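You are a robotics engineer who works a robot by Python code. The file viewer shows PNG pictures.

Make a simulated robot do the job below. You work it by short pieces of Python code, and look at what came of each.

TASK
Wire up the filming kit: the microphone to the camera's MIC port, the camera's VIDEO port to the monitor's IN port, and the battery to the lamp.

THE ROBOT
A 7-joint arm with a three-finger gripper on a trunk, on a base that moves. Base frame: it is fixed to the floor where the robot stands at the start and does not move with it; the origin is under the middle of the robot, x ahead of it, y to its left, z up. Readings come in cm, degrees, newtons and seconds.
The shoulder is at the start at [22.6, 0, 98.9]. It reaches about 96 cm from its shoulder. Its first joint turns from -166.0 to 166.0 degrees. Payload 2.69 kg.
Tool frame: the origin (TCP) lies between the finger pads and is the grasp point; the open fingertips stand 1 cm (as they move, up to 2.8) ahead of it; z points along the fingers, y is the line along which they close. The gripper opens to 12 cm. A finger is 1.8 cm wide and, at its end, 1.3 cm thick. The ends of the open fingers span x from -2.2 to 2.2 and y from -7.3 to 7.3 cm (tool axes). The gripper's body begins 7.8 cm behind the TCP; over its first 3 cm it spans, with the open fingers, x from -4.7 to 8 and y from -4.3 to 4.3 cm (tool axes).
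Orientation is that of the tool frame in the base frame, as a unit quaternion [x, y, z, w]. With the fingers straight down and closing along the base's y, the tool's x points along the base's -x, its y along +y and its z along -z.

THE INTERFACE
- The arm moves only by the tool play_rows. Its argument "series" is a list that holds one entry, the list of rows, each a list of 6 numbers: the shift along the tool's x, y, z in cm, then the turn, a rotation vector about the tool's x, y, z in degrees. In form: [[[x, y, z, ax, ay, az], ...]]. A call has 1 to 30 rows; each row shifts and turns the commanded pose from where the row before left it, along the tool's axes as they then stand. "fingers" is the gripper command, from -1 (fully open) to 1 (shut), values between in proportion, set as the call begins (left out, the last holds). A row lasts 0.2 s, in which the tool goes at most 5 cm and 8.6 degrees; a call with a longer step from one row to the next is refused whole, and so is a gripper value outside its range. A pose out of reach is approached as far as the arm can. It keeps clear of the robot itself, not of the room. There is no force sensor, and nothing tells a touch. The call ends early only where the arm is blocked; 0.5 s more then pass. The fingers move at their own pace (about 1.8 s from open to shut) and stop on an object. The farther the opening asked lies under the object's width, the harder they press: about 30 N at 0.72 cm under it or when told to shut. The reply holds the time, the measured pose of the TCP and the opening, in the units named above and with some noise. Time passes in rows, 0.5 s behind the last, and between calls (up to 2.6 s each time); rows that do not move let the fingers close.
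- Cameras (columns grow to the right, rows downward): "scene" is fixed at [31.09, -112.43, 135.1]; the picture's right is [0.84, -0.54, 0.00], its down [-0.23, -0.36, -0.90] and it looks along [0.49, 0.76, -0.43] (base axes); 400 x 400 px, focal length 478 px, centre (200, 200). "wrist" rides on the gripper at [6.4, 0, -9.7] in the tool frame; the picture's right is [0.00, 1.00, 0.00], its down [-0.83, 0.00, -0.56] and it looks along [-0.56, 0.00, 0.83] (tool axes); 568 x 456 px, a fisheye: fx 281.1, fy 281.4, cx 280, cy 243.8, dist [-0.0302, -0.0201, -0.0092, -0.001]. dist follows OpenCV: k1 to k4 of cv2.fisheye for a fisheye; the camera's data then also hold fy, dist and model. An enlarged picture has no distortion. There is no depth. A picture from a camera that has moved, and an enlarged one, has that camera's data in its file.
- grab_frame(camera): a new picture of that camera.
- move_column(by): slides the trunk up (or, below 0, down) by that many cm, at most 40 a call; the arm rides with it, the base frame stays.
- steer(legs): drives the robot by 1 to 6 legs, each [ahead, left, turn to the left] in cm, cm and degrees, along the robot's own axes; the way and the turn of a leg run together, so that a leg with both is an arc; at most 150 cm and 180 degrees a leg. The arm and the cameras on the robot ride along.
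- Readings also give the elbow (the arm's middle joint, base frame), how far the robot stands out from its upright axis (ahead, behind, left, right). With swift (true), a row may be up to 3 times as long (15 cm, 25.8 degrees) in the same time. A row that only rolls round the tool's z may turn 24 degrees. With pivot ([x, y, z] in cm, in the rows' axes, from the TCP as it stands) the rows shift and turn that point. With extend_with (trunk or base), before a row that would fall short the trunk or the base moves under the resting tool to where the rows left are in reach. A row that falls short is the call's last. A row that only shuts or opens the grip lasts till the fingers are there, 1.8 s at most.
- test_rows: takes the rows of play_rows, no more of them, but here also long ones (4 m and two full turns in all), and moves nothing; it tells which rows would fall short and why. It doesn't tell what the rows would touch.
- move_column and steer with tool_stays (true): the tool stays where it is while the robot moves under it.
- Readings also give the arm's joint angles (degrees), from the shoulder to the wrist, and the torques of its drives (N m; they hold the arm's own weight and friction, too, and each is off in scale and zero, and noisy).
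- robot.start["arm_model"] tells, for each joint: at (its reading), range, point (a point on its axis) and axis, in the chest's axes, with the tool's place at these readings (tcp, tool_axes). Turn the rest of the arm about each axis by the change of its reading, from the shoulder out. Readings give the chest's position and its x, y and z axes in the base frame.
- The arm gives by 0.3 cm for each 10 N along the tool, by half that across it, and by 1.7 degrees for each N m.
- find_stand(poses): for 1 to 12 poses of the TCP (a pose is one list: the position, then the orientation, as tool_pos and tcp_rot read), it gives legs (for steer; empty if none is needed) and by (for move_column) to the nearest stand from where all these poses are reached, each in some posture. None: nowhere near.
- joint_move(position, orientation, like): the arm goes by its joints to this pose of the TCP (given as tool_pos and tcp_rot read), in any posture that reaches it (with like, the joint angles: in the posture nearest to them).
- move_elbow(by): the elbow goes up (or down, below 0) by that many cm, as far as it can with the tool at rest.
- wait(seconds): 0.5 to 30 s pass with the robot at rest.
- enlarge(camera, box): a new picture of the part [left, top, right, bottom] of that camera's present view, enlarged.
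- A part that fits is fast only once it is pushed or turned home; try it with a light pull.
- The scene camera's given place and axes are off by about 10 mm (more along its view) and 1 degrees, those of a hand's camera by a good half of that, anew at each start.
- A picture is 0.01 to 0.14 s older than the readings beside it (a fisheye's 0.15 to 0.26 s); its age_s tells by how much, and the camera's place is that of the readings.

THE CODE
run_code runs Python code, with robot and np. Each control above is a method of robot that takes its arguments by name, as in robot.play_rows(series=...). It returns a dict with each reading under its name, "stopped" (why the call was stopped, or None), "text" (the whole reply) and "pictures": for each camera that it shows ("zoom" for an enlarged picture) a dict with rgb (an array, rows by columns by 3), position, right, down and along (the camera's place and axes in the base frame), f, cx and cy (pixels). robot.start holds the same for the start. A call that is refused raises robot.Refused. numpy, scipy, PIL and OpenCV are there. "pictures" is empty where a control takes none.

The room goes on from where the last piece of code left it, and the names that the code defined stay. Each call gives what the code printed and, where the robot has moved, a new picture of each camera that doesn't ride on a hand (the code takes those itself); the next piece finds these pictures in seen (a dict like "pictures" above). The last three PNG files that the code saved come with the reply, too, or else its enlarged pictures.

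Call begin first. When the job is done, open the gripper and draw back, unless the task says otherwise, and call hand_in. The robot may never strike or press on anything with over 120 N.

Request:
begin()

```text
The code runs in /workdir/runs/start0.
time: 0.0
tool_pos: [31.28, -30.39, 107.21]
tcp_rot: [0.0, 1.0, 0.0, 0.0]
width: 12.01
joint angles: [2.4, 119.4, 52.6, 114.6, 46.1, 106.0, 46.3]
joint torques: [2.36, 10.56, -6.28, -4.26, -0.11, 0.04, 0.29]
elbow: [52.7, -4.13, 118.45]
trunk travel left (down, up): [-56.6, 4.7]
robot x, y, heading: [-0.0, 0.04, -0.0]
stands out: [60.6, 30.6, 30.6, 38.5]
chest position: [12.53, 0.02, 98.97]
chest axes: [[1.0, 0.0, 0.0], [0.0, 1.0, 0.0], [0.0, 0.0, 1.0]]
at 0 s; pictures: scene
```

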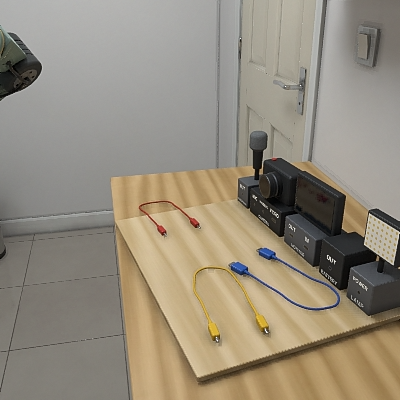

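```python
import json
s=robot.start
for k,v in s.items():
    if k not in('pictures','text'): print(k,v)
for c,p in s['pictures'].items(): print(c,{k:v for k,v in p.items() if k!='rgb'})
robot.enlarge(camera='scene',box=[220,120,400,300])
robot.enlarge(camera='scene',box=[120,180,360,390])
r=robot.grab_frame(camera='wrist')
from PIL import Image
Image.fromarray(r['pictures']['wrist']['rgb']).save('w.png')
```

```text
stopped None
time 0.0
tool_pos [31.28, -30.39, 107.21]
tcp_rot [0.0, 1.0, 0.0, 0.0]
width 12.01
joint angles [2.4, 119.4, 52.6, 114.6, 46.1, 106.0, 46.3]
joint torques [2.36, 10.56, -6.28, -4.26, -0.11, 0.04, 0.29]
elbow [52.7, -4.13, 118.45]
trunk travel left (down, up) [-56.6, 4.7]
robot x, y, heading [-0.0, 0.04, -0.0]
stands out [60.6, 30.6, 30.6, 38.5]
chest position [12.53, 0.02, 98.97]
chest axes [[1.0, 0.0, 0.0], [0.0, 1.0, 0.0], [0.0, 0.0, 1.0]]
arm_model {'at': [2.42, 119.37, 52.62, 114.64, 46.09, 106.03, 46.34], 'range': [[-164.0, 164.0], [-66.0, 124.0], [-147.0, 147.0], [2.0, 147.0], [-164.0, 164.0], [-115.0, 115.0], [-172.0, 172.0]], 'point': [[10.0, 0.0, 10.0], [10.0, 0.0, 0.0], [19.4, -0.4, 5.3], [40.18, -4.08, 19.52], [34.83, -13.35, 25.06], [18.58, -30.37, 31.82], [18.58, -30.37, 24.82]], 'axis': [[0.0, 0.0, -1.0], [-0.0422, -0.9991, 0.0], [0.8707, -0.0368, 0.4905], [0.3638, -0.623, -0.6925], [-0.6639, -0.6949, 0.2764], [0.7231, -0.6908, -0.0002], [-0.0003, -0.0001, -1.0]], 'slides': [False, False, False, False, False, False, False], 'tcp': [18.58, -30.37, 8.28], 'tool_axes': [[-1.0, 0.0005, 0.0003], [0.0005, 1.0, -0.0001], [-0.0003, -0.0001, -1.0]]}
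scene {'position': array([  31.09, -112.43,  135.1 ]), 'right': array([ 0.8402, -0.5423,  0.    ]), 'down': array([-0.2339, -0.3623, -0.9022]), 'along': array([ 0.4893,  0.758 , -0.4313]), 'f': 477.8, 'cx': 200.0, 'cy': 200.0, 'age_s': 0.083}
wrist {'position': array([ 24.85, -30.34, 116.84]), 'right': array([-5.e-03,  1.e+00,  4.e-04]), 'down': array([0.8319, 0.004 , 0.555 ]), 'along': array([ 0.555 ,  0.0031, -0.8319]), 'f': 281.1, 'cx': 280.0, 'cy': 243.8, 'fy': 281.4, 'dist': array([-0.0302, -0.0201, -0.0092, -0.001 ]), 'model': 'fisheye', 'age_s': 0.201}
at 0 s; pictures: w.png
```

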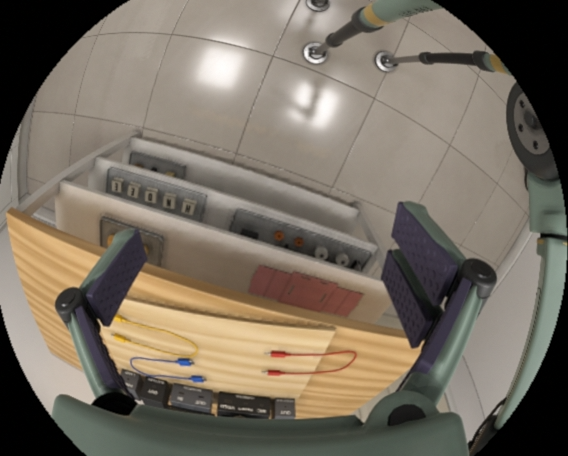

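```python
def save(p,name): Image.fromarray(p['rgb']).save(name)
def zoom(cam,box,name):
    r=robot.enlarge(camera=cam,box=box); p=r['pictures']['zoom']; save(p,name); return p
z1=zoom('scene',[220,120,400,300],'z1.png')
z2=zoom('scene',[120,180,360,390],'z2.png')
z3=zoom('wrist',[90,280,370,440],'z3.png')
for z in (z1,z2,z3): print(z['rgb'].shape,{k:v for k,v in z.items() if k!='rgb'})
```

```text
(400, 400, 3) {'position': array([  31.09, -112.43,  135.1 ]), 'right': array([ 0.8402, -0.5423,  0.    ]), 'down': array([-0.2339, -0.3623, -0.9022]), 'along': array([ 0.4893,  0.758 , -0.4313]), 'f': 1061.9, 'cx': -44.4, 'cy': 177.8, 'age_s': 0.083}
(400, 400, 3) {'position': array([  31.09, -112.43,  135.1 ]), 'right': array([ 0.8402, -0.5423,  0.    ]), 'down': array([-0.2339, -0.3623, -0.9022]), 'along': array([ 0.4893,  0.758 , -0.4313]), 'f': 796.4, 'cx': 133.3, 'cy': 66.7, 'age_s': 0.083}
(568, 568, 3) {'position': array([ 24.85, -30.34, 116.84]), 'right': array([-5.e-03,  1.e+00,  4.e-04]), 'down': array([0.8319, 0.004 , 0.555 ]), 'along': array([ 0.555 ,  0.0031, -0.8319]), 'f': 350.8, 'cx': 420.0, 'cy': 44.1, 'age_s': 0.201}
at 0 s; pictures: z1.png, z2.png, z3.png
```

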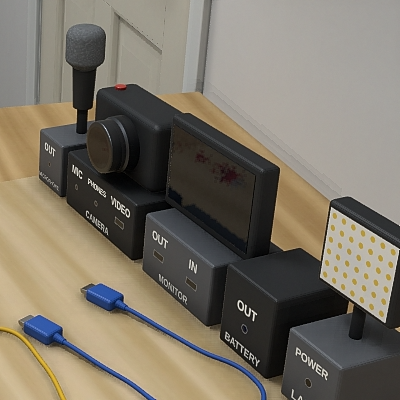

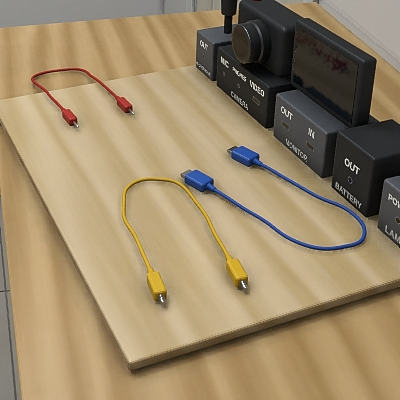

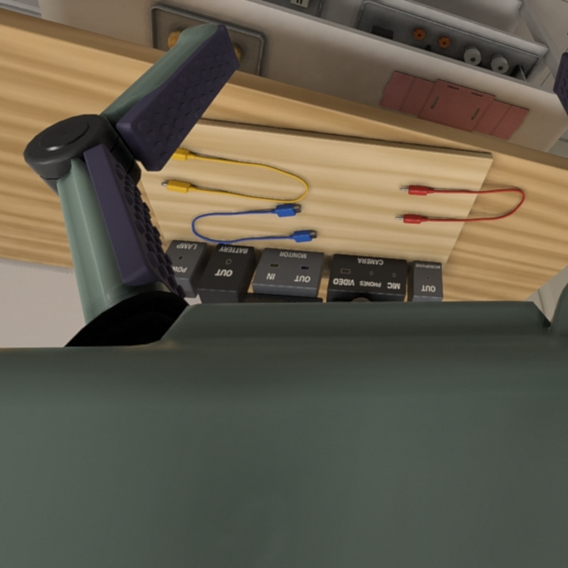

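```python
import cv2
from scipy.spatial.transform import Rotation as Rot
np.set_printoptions(precision=2,suppress=True,linewidth=150)
def ray(p,u,v):
    if p.get('model')=='fisheye':
        K=np.array([[p['f'],0,p['cx']],[0,p['fy'],p['cy']],[0,0,1.]])
        x,y=cv2.fisheye.undistortPoints(np.array([[[u,v]]],float),K,np.array(p['dist'],float))[0,0]
    else:
        x=(u-p['cx'])/p['f']; y=(v-p['cy'])/p['f']
    d=x*np.array(p['right'])+y*np.array(p['down'])+np.array(p['along'])
    return np.array(p['position'],float),d/np.linalg.norm(d)
def proj(p,X):
    X=np.array(X,float)-p['position']
    c=np.array([X@p['right'],X@p['down'],X@p['along']])
    if p.get('model')=='fisheye':
        r=np.hypot(c[0],c[1]); th=np.arctan2(r,c[2]); k=p['dist']
        td=th*(1+k[0]*th**2+k[1]*th**4+k[2]*th**6+k[3]*th**8)
        return np.array([p['cx']+p['f']*td*c[0]/r,p['cy']+p['fy']*td*c[1]/r])
    return np.array([p['cx']+p['f']*c[0]/c[2],p['cy']+p['f']*c[1]/c[2]])
def tri(*obs):
    A=np.zeros((3,3));b=np.zeros(3);rs=[]
    for p,u,v in obs:
        o,d=ray(p,u,v);M=np.eye(3)-np.outer(d,d);A+=M;b+=M@o;rs.append((o,M))
    X=np.linalg.solve(A,b)
    return X,np.array([np.linalg.norm(M@(X-o)) for o,M in rs])
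def onplane(p,u,v,val,ax=2):
    o,d=ray(p,u,v);return o+d*(val-o[ax])/d[ax]
for n,a,b in [('red1',(z2,70,117),(z3,420,189)),('red2',(z2,124,104),(z3,412,218)),('y1',(z2,157,284),(z3,180,155)),('y2',(z2,237,271),(z3,177,186)),
  ('b1',(z2,198,181),(z3,287,211)),('b2',(z2,245,156),(z3,303,236)),
  ('micout',(z1,50,163),(z3,428,277)),('MIC',(z1,76,187),(z3,394,274)),('PH',(z1,96,203),(z3,371,273)),('VID',(z1,118,223),(z3,345,271)),('mOUT',(z1,159,258),(z3,302,267)),('mIN',(z1,191,285),(z3,275,265)),('bat',(z1,244,328),(z3,228,261)),('lamp',(z1,308,383),(z3,183,257)),('corner',(z2,130,362),(z3,130,120))]:
    print(n,*tri(a,b))
```

```text
red1 [ 74.27 -30.1   83.56] [0.12 0.12]
red2 [ 81.92 -31.41  83.87] [0.11 0.11]
y1 [ 65.2  -63.95  84.25] [0.26 0.26]
y2 [ 72.36 -66.93  84.47] [0.09 0.09]
b1 [ 79.19 -51.82  84.08] [0.32 0.32]
b2 [ 87.13 -50.64  84.05] [0.24 0.24]
micout [ 97.72 -28.5   86.14] [0.19 0.19]
MIC [ 96.32 -34.84  86.2 ] [0.23 0.23]
PH [ 95.56 -39.03  86.33] [0.25 0.25]
VID [ 94.5  -43.68  86.43] [0.28 0.28]
mOUT [ 92.96 -51.18  86.52] [0.22 0.22]
mIN [ 92.4  -55.95  86.35] [0.31 0.31]
bat [ 90.73 -63.71  86.61] [0.17 0.17]
lamp [ 89.64 -71.32  86.38] [0.26 0.26]
corner [ 59.1  -69.25  82.87] [0.73 0.73]
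at 0 s; pictures: none, as the robot has not moved
```

```python
W=r['pictures']['wrist']; S=robot.start['pictures']['scene']
for u,v in [(8,210),(100,255),(200,285),(300,310),(385,328),(420,337)]:
    print(u,v,onplane(W,u,v,82))
for u,v in [(112,178),(116,240),(125,330),(130,398),(308,163)]:
    print(u,v,onplane(S,u,v,82))
for u,v in [(315,52),(386,61),(318,3),(135,132),(358,205)]:
    print('floor',u,v,onplane(W,u,v,0))
def toolR(yaw,tilt):
    # yaw: heading (deg) of the tool's -x (forward); tilt: fingers lean forward from straight down
    R0=np.array([[-1,0,0],[0,1,0],[0,0,-1.]]).T
    return Rot.from_euler('z',yaw,degrees=True)*Rot.from_euler('y',-tilt,degrees=True)*Rot.from_matrix(R0)
print(toolR(0,30).as_matrix())
poses=[list(p)+list(toolR(y,t).as_quat()) for p,y,t in [([74,-30,84],-100,28),([82,-31,84],-100,28),([65,-64,84],-110,28),([72,-67,84],-110,28),([79,-52,84],85,28),([87,-50,84],85,28),([95,-28,86],-11,28),([87,-71,86],-11,28)]]
print(robot.find_stand(poses=poses)['text'])
zoom('wrist',[340,170,520,400],'z1.png');zoom('wrist',[30,190,210,420],'z2.png');zoom('scene',[0,0,200,300],'z3.png')
```

```text
8 210 [ 38.94 -93.62  82.  ]
100 255 [ 50.72 -63.19  82.  ]
200 285 [ 56.68 -43.95  82.  ]
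300 310 [ 62.51 -26.51  82.  ]
385 328 [69.1  -8.19 82.  ]
420 337 [73.98  2.49 82.  ]
112 178 [78.14  6.72 82.  ]
116 240 [ 64.83 -26.2   82.  ]
125 330 [ 54.14 -54.01  82.  ]
130 398 [ 48.85 -67.1   82.  ]
308 163 [133.54 -14.96  82.  ]
floor 315 52 [ 11.69 -16.53   0.  ]
floor 386 61 [11.53 13.61  0.  ]
floor 318 3 [-12.88 -15.3    0.  ]
floor 135 132 [ 42.07 -96.13   0.  ]
floor 358 205 [80.59  6.87  0.  ]
[[-0.87  0.    0.5 ]
 [ 0.    1.    0.  ]
 [-0.5   0.   -0.87]]
legs: [[22.5, -22.5, 0.0]]
by: 0.0
at 0 s; pictures: scene, z1.png, z2.png, z3.png
```

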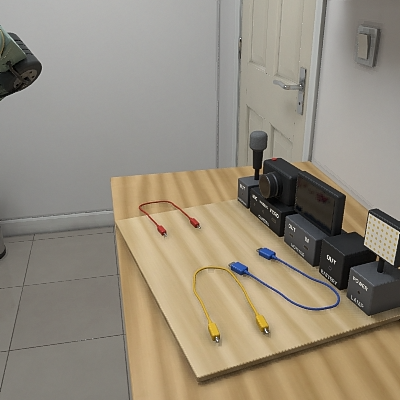

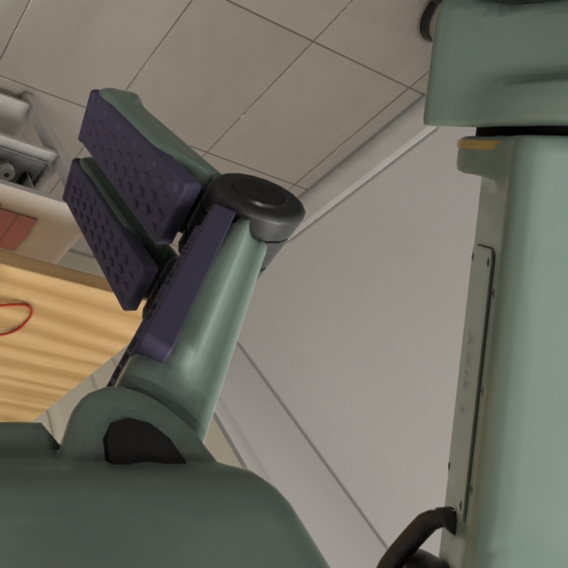

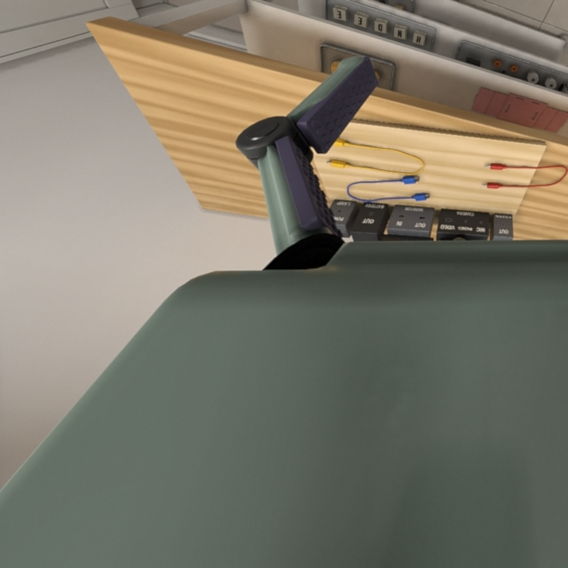

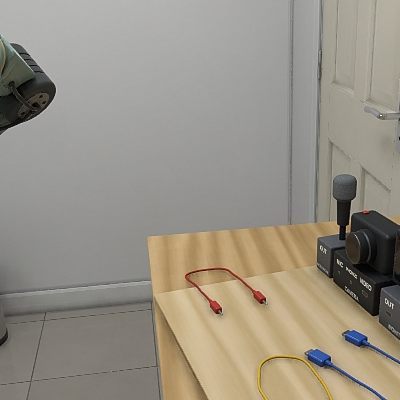

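```python
r=robot.steer(legs=[[10,-35,0],[0,0,-11]])
print(r['text'])
w=robot.grab_frame(camera='wrist')['pictures']['wrist'];save(w,'w.png')
```

```text
time: 4.2
tool_pos: [34.63, -71.76, 107.18]
tcp_rot: [0.099, 0.995, 0.001, 0.0]
width: 12.01
joint angles: [2.4, 119.4, 52.6, 114.6, 46.1, 106.1, 46.3]
joint torques: [2.24, 10.09, -6.15, -3.36, 0.06, -0.1, 0.27]
elbow: [60.84, -50.47, 118.22]
trunk travel left (down, up): [-56.6, 4.7]
robot x, y, heading: [9.89, -35.89, -11.3]
stands out: [60.6, 30.6, 30.6, 38.5]
chest position: [22.44, -38.32, 98.97]
chest axes: [[0.9808, -0.1949, 0.0], [0.1949, 0.9808, -0.0001], [0.0001, 0.0001, 1.0]]
at 4 s; pictures: scene, w.png
```

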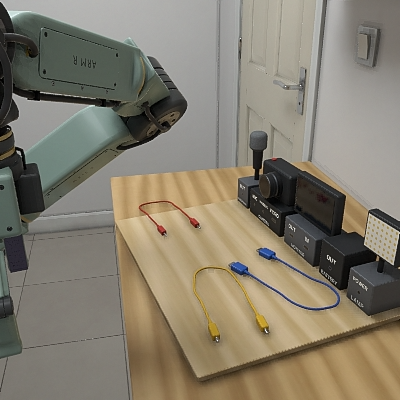

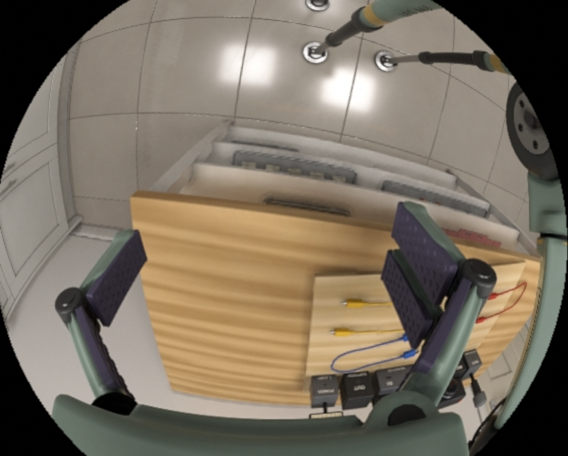

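```python
last=r
def cur(): return np.array(last['tool_pos'],float),Rot.from_quat(last['tcp_rot'])
def mkrows(p0,R0,p1,R1,step=3.0,astep=7.0,nmin=1):
    dR=(R0.inv()*R1).as_rotvec(degrees=True)
    n=int(max(nmin,np.ceil(np.linalg.norm(p1-p0)/step),np.ceil(np.linalg.norm(dR)/astep)))
    rows=[];R=R0
    for i in range(n):
        rows.append([float(x) for x in list(R.inv().apply((p1-p0)/n))+list(dR/n)])
        R=R*Rot.from_rotvec(dR/n,degrees=True)
    return rows
def brief(r=None):
    r=r or last
    R=Rot.from_quat(r['tcp_rot']).as_matrix()
    yaw=np.degrees(np.arctan2(-R[0,1],R[1,1])); tilt=np.degrees(np.arctan2(-R[2,0],-R[2,2]))
    print('t',r['time'],'pos',r['tool_pos'],'yaw %.1f tilt %.1f roll %.1f'%(yaw,tilt,np.degrees(np.arcsin(R[2,1]))),'w',r['width'],'q',r['joint angles'],'elb',r['elbow'],'stop',r['stopped'])
def play(rows,**kw):
    global last
    for i in range(0,len(rows),30):
        last=robot.play_rows(series=[rows[i:i+30]],**kw)
        if last['stopped']: print('STOPPED',last['text']);break
    return last
def goto(p,R=None,step=3.0,astep=7.0,nmin=1,test=False,quiet=False,**kw):
    p0,R0=cur(); R=R0 if R is None else R
    rows=mkrows(p0,R0,np.array(p,float),R,step,astep,nmin)
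    if test: print(robot.test_rows(series=[rows[:30]])['text']);return
    play(rows,**kw)
    if not quiet: brief()
def grab(cam='wrist',name=None):
    p=robot.grab_frame(camera=cam)['pictures'][cam]
    if name: save(p,name)
    return p
print({k:v for k,v in r.items() if k not in('text','pictures')})
goto([68,-50,104],toolR(-11,0),test=True)
```

```text
{'stopped': None, 'time': 4.2, 'tool_pos': [34.63, -71.76, 107.18], 'tcp_rot': [0.099, 0.995, 0.001, 0.0], 'width': 12.01, 'joint angles': [2.4, 119.4, 52.6, 114.6, 46.1, 106.1, 46.3], 'joint torques': [2.24, 10.09, -6.15, -3.36, 0.06, -0.1, 0.27], 'elbow': [60.84, -50.47, 118.22], 'trunk travel left (down, up)': [-56.6, 4.7], 'robot x, y, heading': [9.89, -35.89, -11.3], 'stands out': [60.6, 30.6, 30.6, 38.5], 'chest position': [22.44, -38.32, 98.97], 'chest axes': [[0.9808, -0.1949, 0.0], [0.1949, 0.9808, -0.0001], [0.0001, 0.0001, 1.0]]}
every row is in reach
at 4 s; pictures: scene
```

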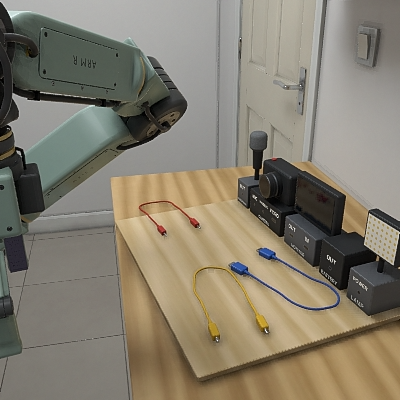

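```python
goto([72,-48,102],toolR(-11,0),step=4)
wA=grab('wrist','w.png')
```

```text
t 7.1 pos [71.91, -48.0, 102.12] yaw -10.9 tilt 0.2 roll -0.1 w 12.01 q [-58.9, 109.6, 62.4, 107.1, 61.8, 108.5, 121.9] elb [56.84, -17.92, 112.73] stop None
at 7 s; pictures: scene, w.png
```

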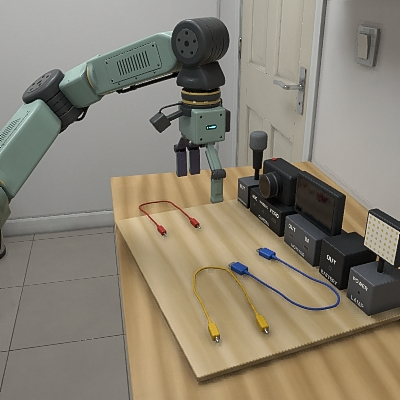

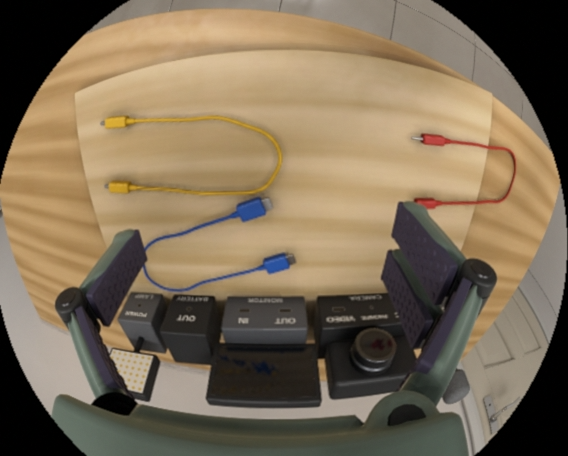

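```python
a=zoom('wrist',[220,180,320,280],'z1.png');b=zoom('wrist',[80,105,180,205],'z2.png');c=zoom('wrist',[385,120,485,220],'z3.png')
```

```text
at 7 s; pictures: z1.png, z2.png, z3.png
```

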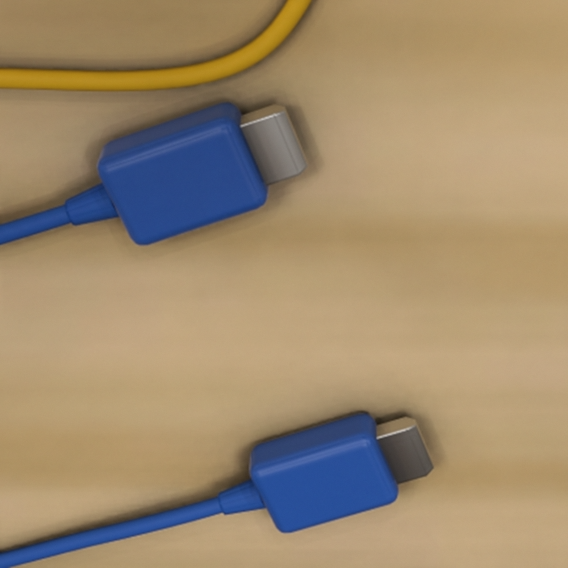

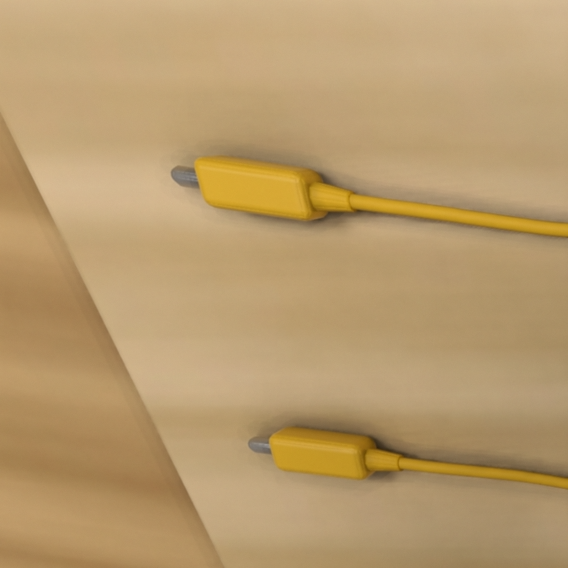

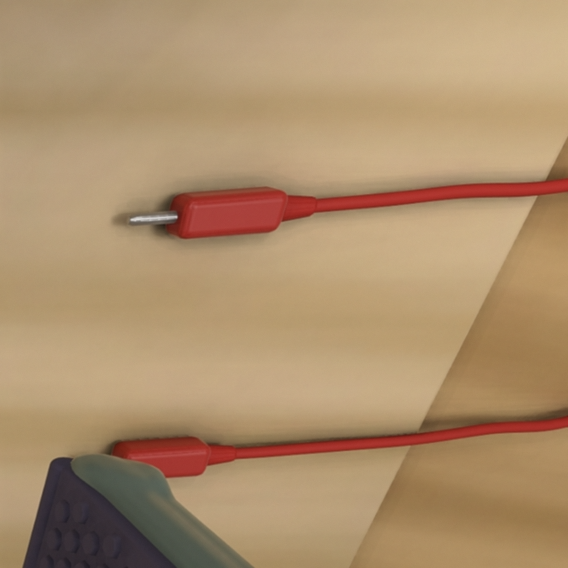

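```python
U=np.array([0.983,-0.186,0]);V=np.array([0.186,0.983,0]);Z=np.array([0,0,1.])
ports0=dict(micout=[97.72,-28.5,86.2],MIC=[96.32,-34.84,86.2],PH=[95.56,-39.03,86.3],VID=[94.5,-43.68,86.4],mOUT=[92.96,-51.18,86.4],mIN=[92.4,-55.95,86.4],bat=[90.73,-63.71,86.4],lamp=[89.64,-71.32,86.4])
ports0={k:np.array(v) for k,v in ports0.items()}
views=[]
def view(name=None):
    global last
    last=robot.wait(seconds=0.5)
    p=grab('wrist',name); p['tp'],p['tR']=cur(); views.append(p); return p
goto(ports0['mOUT']-9*U+6*Z,toolR(-11,28),fingers=-0.3)
v=view('w.png')
zoom('wrist',[200,180,360,340],'z1.png')
```

```text
t 8.8 pos [84.16, -49.34, 92.17] yaw -11.3 tilt 27.7 roll 0.2 w 7.75 q [-61.2, 100.6, 74.6, 115.9, 96.8, 83.9, 123.1] elb [57.53, -15.91, 106.23] stop None
at 9 s; pictures: scene, w.png, z1.png
```

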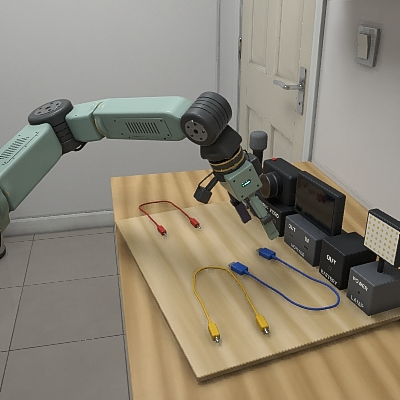

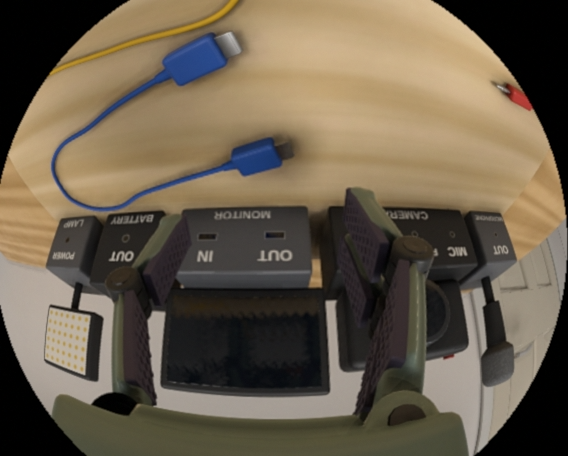

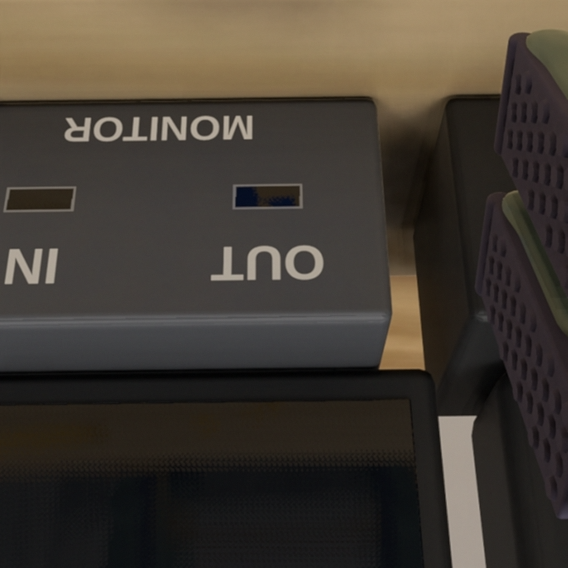

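```python
import time
def zp(X,half=30,cam='wrist',base=None):
    # enlarged picture round the world point X
    base=base or (views[-1] if cam=='wrist' else S)
    u,v=proj(base,X)
    Wd,H=(568,456) if cam=='wrist' else (400,400)
    if not(half<=u<=Wd-half and half<=v<=H-half): return None
    p=robot.enlarge(camera=cam,box=[int(round(u-half)),int(round(v-half)),int(round(u-half))+2*half,int(round(v-half))+2*half])['pictures']['zoom']
    p['tp'],p['tR']=cur()
    return p
def sheet(ims,name,cols=4,size=284):
    rows=(len(ims)+cols-1)//cols
    out=np.zeros((rows*size,cols*size,3),np.uint8)
    for i,im in enumerate(ims):
        if im is None: continue
        if isinstance(im,dict): im=im['rgb']
        out[(i//cols)*size:(i//cols+1)*size,(i%cols)*size:(i%cols+1)*size]=cv2.resize(im,(size,size),interpolation=cv2.INTER_AREA)
    Image.fromarray(out).save(name)
cal=[]
def calview():
    v=view()
    d={k:zp(X,40) for k,X in ports0.items()}
    cal.append((v,d)); return d
t=time.time()
goto(ports0['mOUT']-9*U+6*Z,toolR(-11,28),fingers=-1)
d=calview();print(time.time()-t)
sheet(list(d.values()),'a.png')
goto(ports0['MIC']-7*U+4*Z,toolR(-11,28))
d=calview();sheet(list(d.values()),'b.png');save(views[-1],'w.png')
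```

```text
t 10.2 pos [84.14, -49.58, 92.31] yaw -11.0 tilt 28.0 roll -0.2 w 11.95 q [-61.3, 100.5, 74.3, 116.2, 97.0, 83.7, 122.7] elb [57.33, -15.43, 106.27] stop None
11.773848295211792
t 12.4 pos [89.46, -33.64, 90.15] yaw -11.4 tilt 28.0 roll -0.5 w 11.95 q [-75.2, 94.5, 75.2, 106.3, 96.0, 78.9, 147.4] elb [50.59, -9.44, 102.72] stop None
at 13 s; pictures: scene, a.png, b.png, w.png
```

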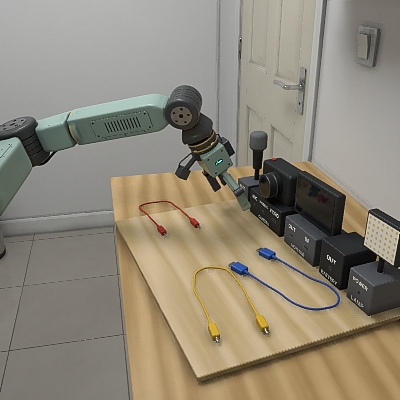

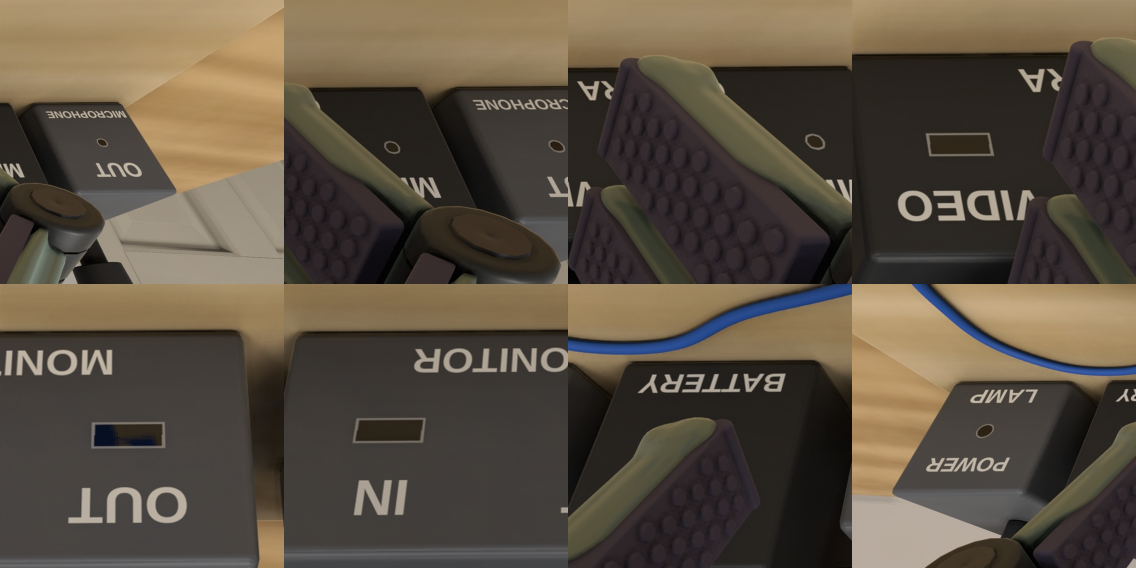

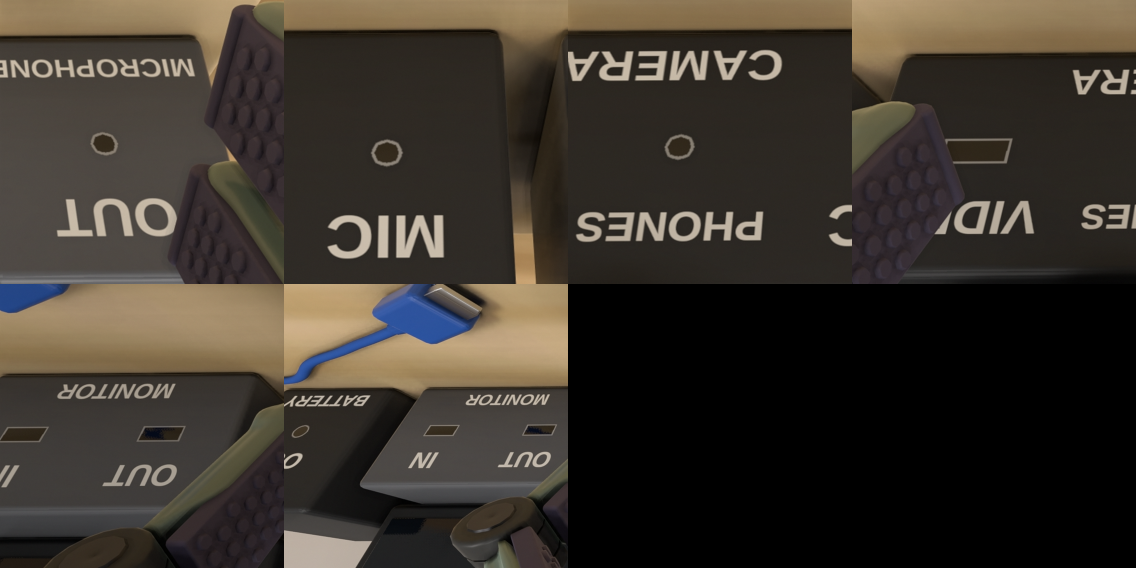

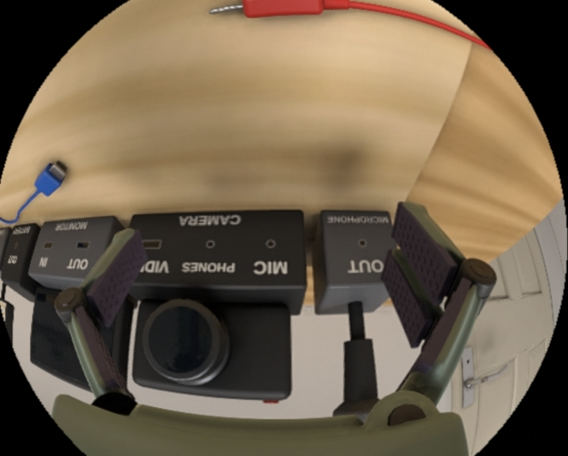

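```python
for k,du,dz,yaw,tilt in [('VID',9,5,-11,28),('bat',7,4,-11,28),('lamp',10,5,20,22),('mIN',13,8,-50,15),('mOUT',15,8,20,38),('PH',12,10,-11,0),('MIC',12,7,-45,30)]:
    goto(ports0[k]-du*U+dz*Z,toolR(yaw,tilt))
    d=calview()
for i in range(3):
    ims=[]
    for j in range(3): 
        if 2+3*i+j<len(cal): ims+=list(cal[2+3*i+j][1].values())
    sheet(ims,'s%d.png'%i,cols=8,size=160)
```

```text
t 14.1 pos [85.55, -41.92, 91.52] yaw -10.6 tilt 28.0 roll 0.1 w 11.95 q [-69.9, 97.8, 74.0, 114.9, 96.6, 82.0, 132.6] elb [53.64, -11.6, 104.52] stop None
t 16.4 pos [83.83, -62.5, 90.42] yaw -11.1 tilt 27.8 roll 0.2 w 11.95 q [-41.6, 103.4, 80.6, 109.5, 100.3, 84.8, 109.9] elb [63.84, -25.65, 107.58] stop None
t 18.3 pos [80.01, -69.49, 91.11] yaw 20.3 tilt 22.2 roll -0.2 w 11.95 q [-22.7, 106.7, 84.0, 97.5, 94.3, 99.8, 74.7] elb [66.4, -36.94, 109.68] stop None
t 21.3 pos [79.43, -53.43, 94.46] yaw -50.0 tilt 14.5 roll -0.2 w 11.95 q [-53.6, 96.3, 66.5, 108.1, 80.8, 96.1, 161.6] elb [60.63, -18.62, 104.26] stop None
t 24.3 pos [78.17, -48.42, 94.31] yaw 20.0 tilt 38.2 roll -0.4 w 11.95 q [-57.7, 105.8, 73.6, 129.1, 105.1, 100.9, 79.0] elb [58.17, -17.86, 110.24] stop None
t 26.8 pos [83.72, -36.9, 96.42] yaw -10.9 tilt -0.3 roll -0.4 w 11.95 q [-62.3, 105.0, 73.8, 90.0, 73.9, 105.7, 147.4] elb [56.52, -15.46, 109.39] stop None
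t 28.8 pos [84.33, -33.88, 94.19] yaw -34.4 tilt 21.0 roll -1.7 w 11.95 q [-73.3, 87.3, 62.1, 103.5, 86.9, 96.7, 172.5] elb [51.64, -10.11, 98.87] stop None
at 29 s; pictures: scene, s0.png, s1.png, s2.png
```

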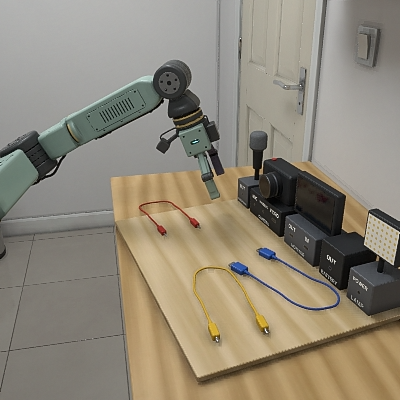

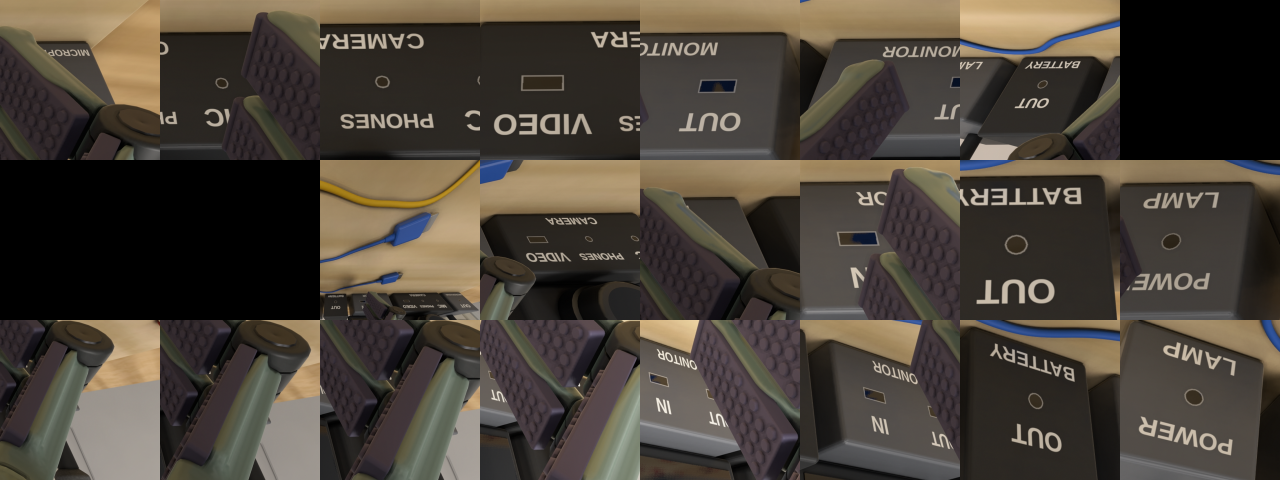

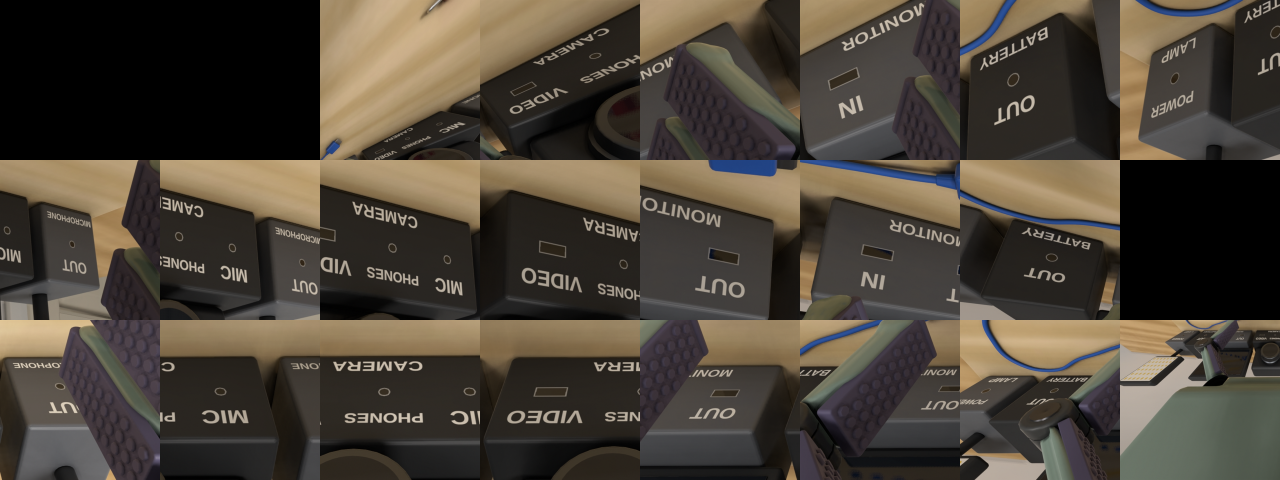

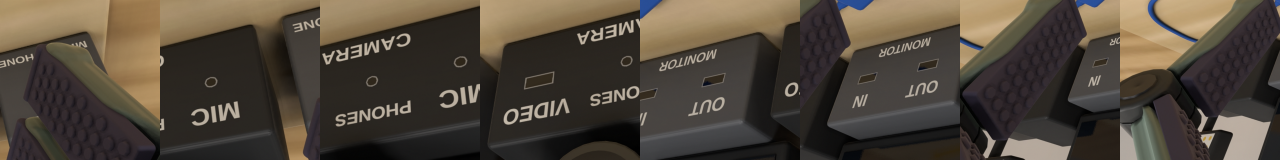

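```python
def projN(p,X):
    X=np.array(X,float)-p['position']
    c=np.stack([X@p['right'],X@p['down'],X@p['along']],-1)
    if p.get('model')=='fisheye':
        r=np.hypot(c[...,0],c[...,1])+1e-9; th=np.arctan2(r,c[...,2]); k=p['dist']
        td=th*(1+k[0]*th**2+k[1]*th**4+k[2]*th**6+k[3]*th**8)
        return np.stack([p['cx']+p['f']*td*c[...,0]/r,p['cy']+p['fy']*td*c[...,1]/r],-1)
    return np.stack([p['cx']+p['f']*c[...,0]/c[...,2],p['cy']+p['f']*c[...,1]/c[...,2]],-1)
def rect(p,C,ax,ay,half=2.0,res=0.01):
    g=np.arange(-half,half+res/2,res)
    X=C+g[None,:,None]*ax+g[:,None,None]*ay
    uv=projN(p,X).astype(np.float32)
    return cv2.remap(p['rgb'],uv[...,0],uv[...,1],cv2.INTER_LINEAR)
ims=[rect(cal[i][1][k],ports0[k],-V,-Z,2.0) for i,k in [(1,'micout'),(1,'MIC'),(2,'VID'),(0,'mIN'),(3,'bat'),(4,'lamp')]]
sheet(ims,'a.png',cols=3,size=401)
for i,(v,d) in enumerate(cal):
    Rc=np.array([v['right'],v['down'],v['along']]).T
    print(v['tR'].inv().apply(v['position']-v['tp']),(v['tR'].inv()*Rot.from_matrix(Rc)).as_rotvec(degrees=True))
print({k:v for k,v in cal[1][1]['MIC'].items() if k!='rgb'}); print({k:v for k,v in cal[1][0].items() if k!='rgb'})
```

```text
[ 6.47  0.   -9.69] [-26.43 -26.46  86.99]
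[ 6.42  0.01 -9.6 ] [-26.5  -26.26  86.94]
[ 6.42 -0.1  -9.66] [-26.56 -26.28  86.91]
[ 6.41 -0.13 -9.62] [-26.54 -26.4   86.87]
[ 6.43 -0.09 -9.76] [-26.6  -26.23  86.8 ]
[ 6.44 -0.08 -9.59] [-26.54 -26.49  86.83]
[ 6.41 -0.17 -9.66] [-26.41 -26.52  86.77]
[ 6.44 -0.05 -9.55] [-26.46 -26.34  86.93]
[ 6.41  0.04 -9.67] [-26.44 -26.37  87.06]
{'position': array([ 79.47, -31.65,  95.61]), 'right': array([ 0.19,  0.98, -0.01]), 'down': array([ 0.47, -0.08,  0.88]), 'along': array([ 0.86, -0.17, -0.47]), 'f': 1966.8, 'cx': 269.4, 'cy': 304.2, 'age_s': 0.204, 'tp': array([ 89.45, -33.66,  90.16]), 'tR': Rotation.from_matrix(array([[-0.87,  0.19,  0.46],
                            [ 0.17,  0.98, -0.1 ],
                            [-0.47, -0.  , -0.88]]))}
{'position': array([ 79.47, -31.65,  95.61]), 'right': array([ 0.19,  0.98, -0.01]), 'down': array([ 0.47, -0.08,  0.88]), 'along': array([ 0.86, -0.17, -0.47]), 'f': 281.1, 'cx': 280.0, 'cy': 243.8, 'fy': 281.4, 'dist': array([-0.03, -0.02, -0.01, -0.  ]), 'model': 'fisheye', 'age_s': 0.204, 'tp': array([ 89.45, -33.66,  90.16]), 'tR': Rotation.from_matrix(array([[-0.87,  0.19,  0.46],
                            [ 0.17,  0.98, -0.1 ],
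                            [-0.47, -0.  , -0.88]]))}
at 29 s; pictures: a.png
```

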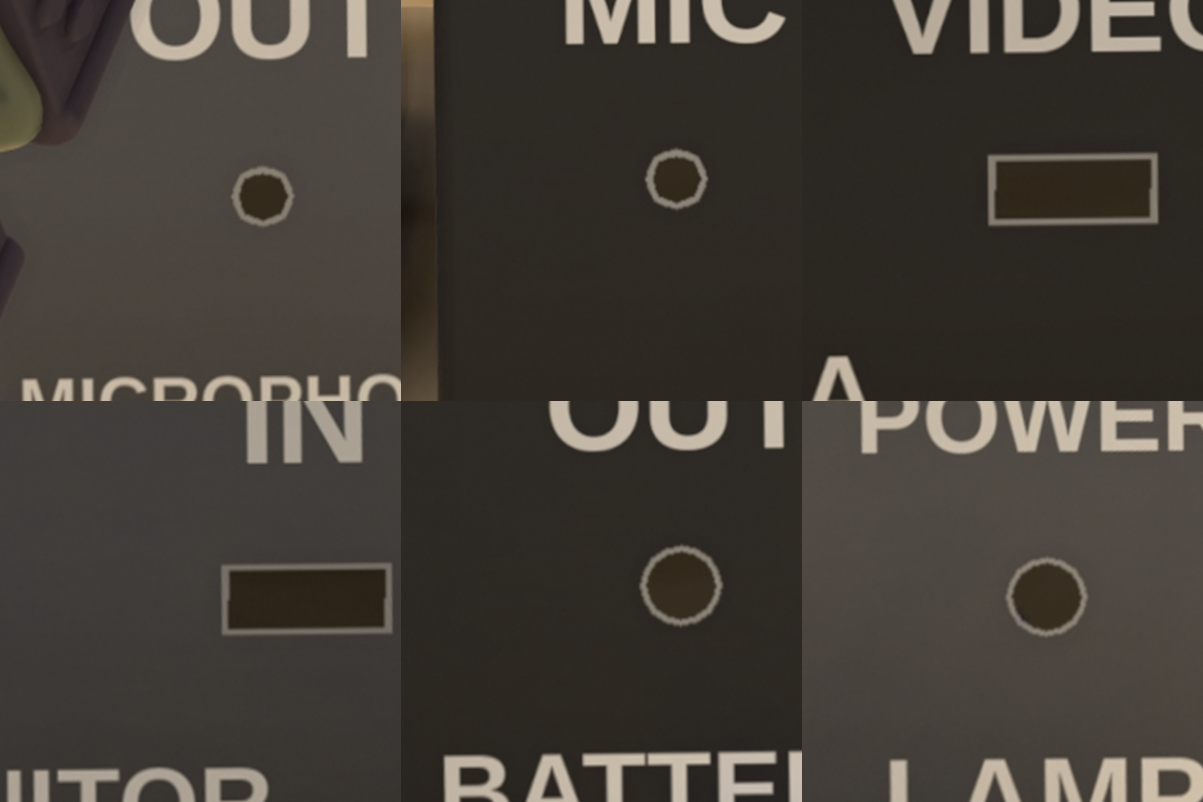

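```python
from scipy.optimize import least_squares
def tmpl(kind,res=0.01):
    ss=4;hw={'j':(0.42,0.42),'b':(0.52,0.52),'h':(0.97,0.47)}[kind]
    nx,ny=int(hw[0]/res),int(hw[1]/res)
    x=np.arange(-nx,nx+1)*res;y=np.arange(-ny,ny+1)*res;X,Y=np.meshgrid(x,y)
    if kind=='h': d=np.maximum(abs(X)-0.81,abs(Y)-0.325)
    else: d=np.hypot(X,Y)-{'j':0.27,'b':0.365}[kind]
    return np.exp(-d**2/(2*0.03**2)).astype(np.float32)
kinds=dict(micout='j',MIC='j',PH='j',VID='h',mOUT='h',mIN='h',bat='b',lamp='b')
def findport(p,C,kind,half=2.0,res=0.01):
    im=rect(p,C,-V,-Z,half,res); g=im.astype(np.float32).mean(2)
    T=tmpl(kind,res); m=cv2.matchTemplate(g,T,cv2.TM_CCOEFF_NORMED)
    m=cv2.GaussianBlur(m,(0,0),1.0)
    j,i=np.unravel_index(m.argmax(),m.shape)
    X=C+(-half+(i+T.shape[1]//2)*res)*-V+(-half+(j+T.shape[0]//2)*res)*-Z
    return projN(p,X),m.max(),X
obs=[];ims=[]
for i,(v,d) in enumerate(cal):
    for k,p in d.items():
        if p is None: continue
        uv,sc,X=findport(p,ports0[k]-0.7*V,kinds[k],1.6)
        if sc>0.5:
            obs.append((i,k,p,uv)); 
            im=rect(p,X,-V,-Z,1.0).copy();cv2.drawMarker(im,(100,100),(0,255,0));cv2.putText(im,'%d %s %.2f'%(i,k,sc),(2,20),0,0.6,(0,255,255),2);ims.append(im)
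sheet(ims,'a.png',cols=9,size=140);print(len(obs))
for i in range(4):
    last=robot.wait(seconds=0.5);g=robot.grab_frame(camera='wrist');print(last['tool_pos'],last['tcp_rot'],last['joint angles'],g.get('tool_pos'),g['pictures']['wrist']['position'],g['pictures']['wrist']['along'].tolist())
```

```text
45
[84.34, -33.84, 94.14] [0.286, 0.941, -0.069, 0.169] [-73.3, 87.3, 62.1, 103.5, 86.9, 96.8, 172.4] None [ 76.67 -28.32 100.87] [0.6649, -0.4728, -0.5782]
[84.34, -33.84, 94.14] [0.286, 0.941, -0.069, 0.169] [-73.3, 87.3, 62.1, 103.5, 86.9, 96.8, 172.4] None [ 76.67 -28.32 100.87] [0.6649, -0.4728, -0.5782]
[84.34, -33.84, 94.14] [0.286, 0.941, -0.069, 0.169] [-73.3, 87.3, 62.1, 103.5, 86.9, 96.8, 172.4] None [ 76.67 -28.32 100.87] [0.6649, -0.4729, -0.5782]
[84.34, -33.84, 94.14] [0.286, 0.941, -0.069, 0.169] [-73.3, 87.3, 62.1, 103.5, 86.9, 96.8, 172.4] None [ 76.67 -28.32 100.87] [0.6649, -0.4729, -0.5782]
at 31 s; pictures: scene, a.png
```

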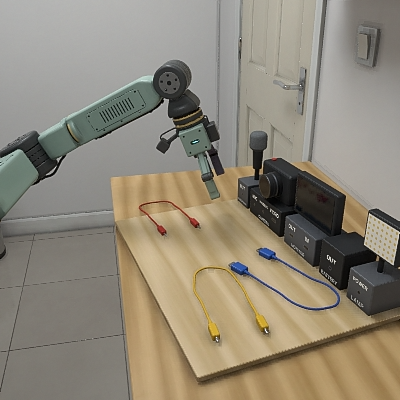

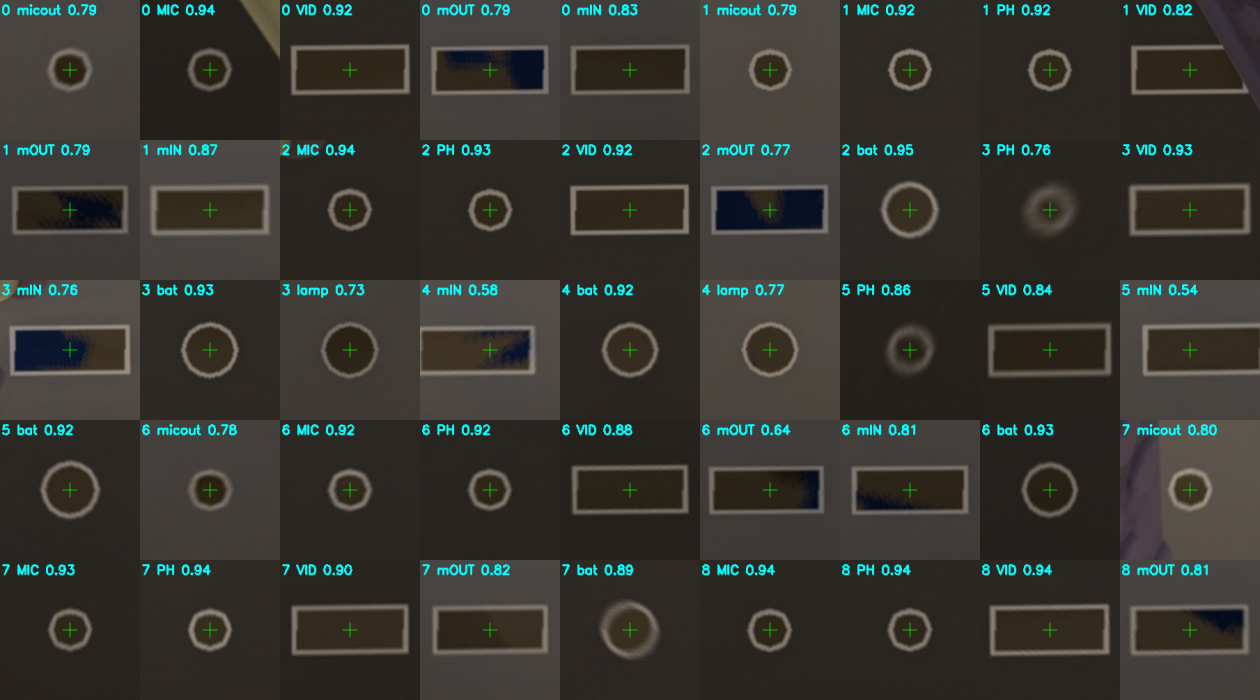

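```python
obs2=[o for o in obs if (o[0],o[1]) not in [(4,'mIN'),(5,'mIN'),(3,'PH'),(5,'PH'),(7,'bat')]]
names=list(ports0)
Rc_nom=Rot.from_matrix(np.array([[0,1,0],[-0.8319,0,-0.555],[-0.555,0,0.8319]]).T)
tc_nom=np.array([6.43,0,-9.65])
def camR(p): return Rot.from_matrix(np.array([p['right'],p['down'],p['along']]).T)
def corr(p,x,src='cam'):
    q=dict(p)
    if src=='cam': R=camR(p);t=np.array(p['position'])
    else: R=p['tR']*Rc_nom; t=p['tp']+p['tR'].apply(tc_nom)
    q['position']=t+R.apply(x[:3]); M=(R*Rot.from_rotvec(x[3:6],degrees=True)).as_matrix()
    q['right'],q['down'],q['along']=M.T
    return q
def res(x,src):
    out=[]
    for i,k,p,uv in obs2:
        X=x[6+3*names.index(k):][:3]; q=corr(p,x,src); o,d=ray(q,*uv)
        e=(X-o)-d*((X-o)@d); out+=list(e)
    return np.array(out)
for src in('tool','cam'):
    x0=np.r_[np.zeros(6),np.concatenate([ports0[k] for k in names])]
    sol=least_squares(res,x0,args=(src,),loss='soft_l1',f_scale=0.05)
    e=res(sol.x,src).reshape(-1,3)
    print(src,'he',sol.x[:6],'rms',np.sqrt((e**2).sum(1).mean()))
    print(sol.x[6:].reshape(-1,3))
    J=sol.jac;print('sd',np.sqrt(np.diag(np.linalg.inv(J.T@J)))[:9]*e.std())
for o,ee in zip(obs2,e): print(o[0],o[1],ee)
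```

```text
tool he [ 0.65 -0.61 -0.35  0.25  0.22  0.4 ] rms 0.04326106202277255
[[ 96.38 -28.43  86.25]
 [ 95.15 -34.72  86.25]
 [ 94.37 -38.84  86.26]
 [ 93.48 -43.44  86.28]
 [ 92.2  -50.56  86.23]
 [ 91.21 -55.81  86.25]
 [ 89.72 -63.5   86.24]
 [ 88.16 -71.36  86.27]]
sd [0.04 0.06 0.03 0.06 0.07 0.03 0.05 0.04 0.06]
cam he [ 0.67 -0.2  -0.51  0.4   0.33  0.55] rms 0.06730989584016349
[[ 96.45 -28.35  86.61]
 [ 95.27 -34.64  86.61]
 [ 94.56 -38.79  86.57]
 [ 93.62 -43.39  86.61]
 [ 92.43 -50.57  86.51]
 [ 91.47 -55.87  86.53]
 [ 89.77 -63.47  86.68]
 [ 88.1  -71.27  86.79]]
sd [0.08 0.1  0.05 0.1  0.13 0.06 0.08 0.07 0.1 ]
0 micout [ 0.04 -0.06 -0.01]
0 MIC [ 0.03 -0.04  0.01]
0 VID [ 0.01 -0.01  0.02]
0 mOUT [-0.   -0.03  0.01]
0 mIN [0.05 0.04 0.04]
1 micout [ 0.   -0.02 -0.  ]
1 MIC [-0.01 -0.06  0.01]
1 PH [-0.03 -0.06  0.01]
1 VID [-0.06 -0.1   0.04]
1 mOUT [-0.06 -0.05  0.03]
1 mIN [-0.02 -0.03  0.06]
2 MIC [ 0.02 -0.03  0.02]
2 PH [ 0.01 -0.03  0.01]
2 VID [0.01 0.02 0.01]
2 mOUT [ 0.01  0.03 -0.01]
2 bat [-0.03 -0.04  0.05]
3 VID [ 0.03 -0.06 -0.04]
3 mIN [ 0.   -0.1  -0.04]
3 bat [-0.    0.06 -0.02]
3 lamp [-0.02  0.   -0.04]
4 bat [ 0.06 -0.08  0.03]
4 lamp [ 0.02 -0.    0.03]
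5 VID [-0.01  0.05 -0.01]
5 bat [-0.01 -0.01  0.  ]
6 micout [-0.01  0.03  0.02]
6 MIC [-0.03  0.04 -0.  ]
6 PH [-0.02  0.03 -0.02]
6 VID [-0.03  0.08 -0.02]
6 mOUT [-0.04  0.07 -0.09]
6 mIN [-0.02  0.07 -0.08]
6 bat [ 0.    0.09 -0.08]
7 micout [-0.02  0.06 -0.  ]
7 MIC [-0.01  0.03 -0.01]
7 PH [0.02 0.01 0.01]
7 VID [ 0.01 -0.02  0.01]
7 mOUT [ 0.02 -0.07  0.07]
8 MIC [-0.    0.05 -0.03]
8 PH [ 0.02  0.05 -0.02]
8 VID [ 0.01  0.03 -0.02]
8 mOUT [ 0.05  0.05 -0.02]
at 31 s; pictures: none, as the robot has not moved
```

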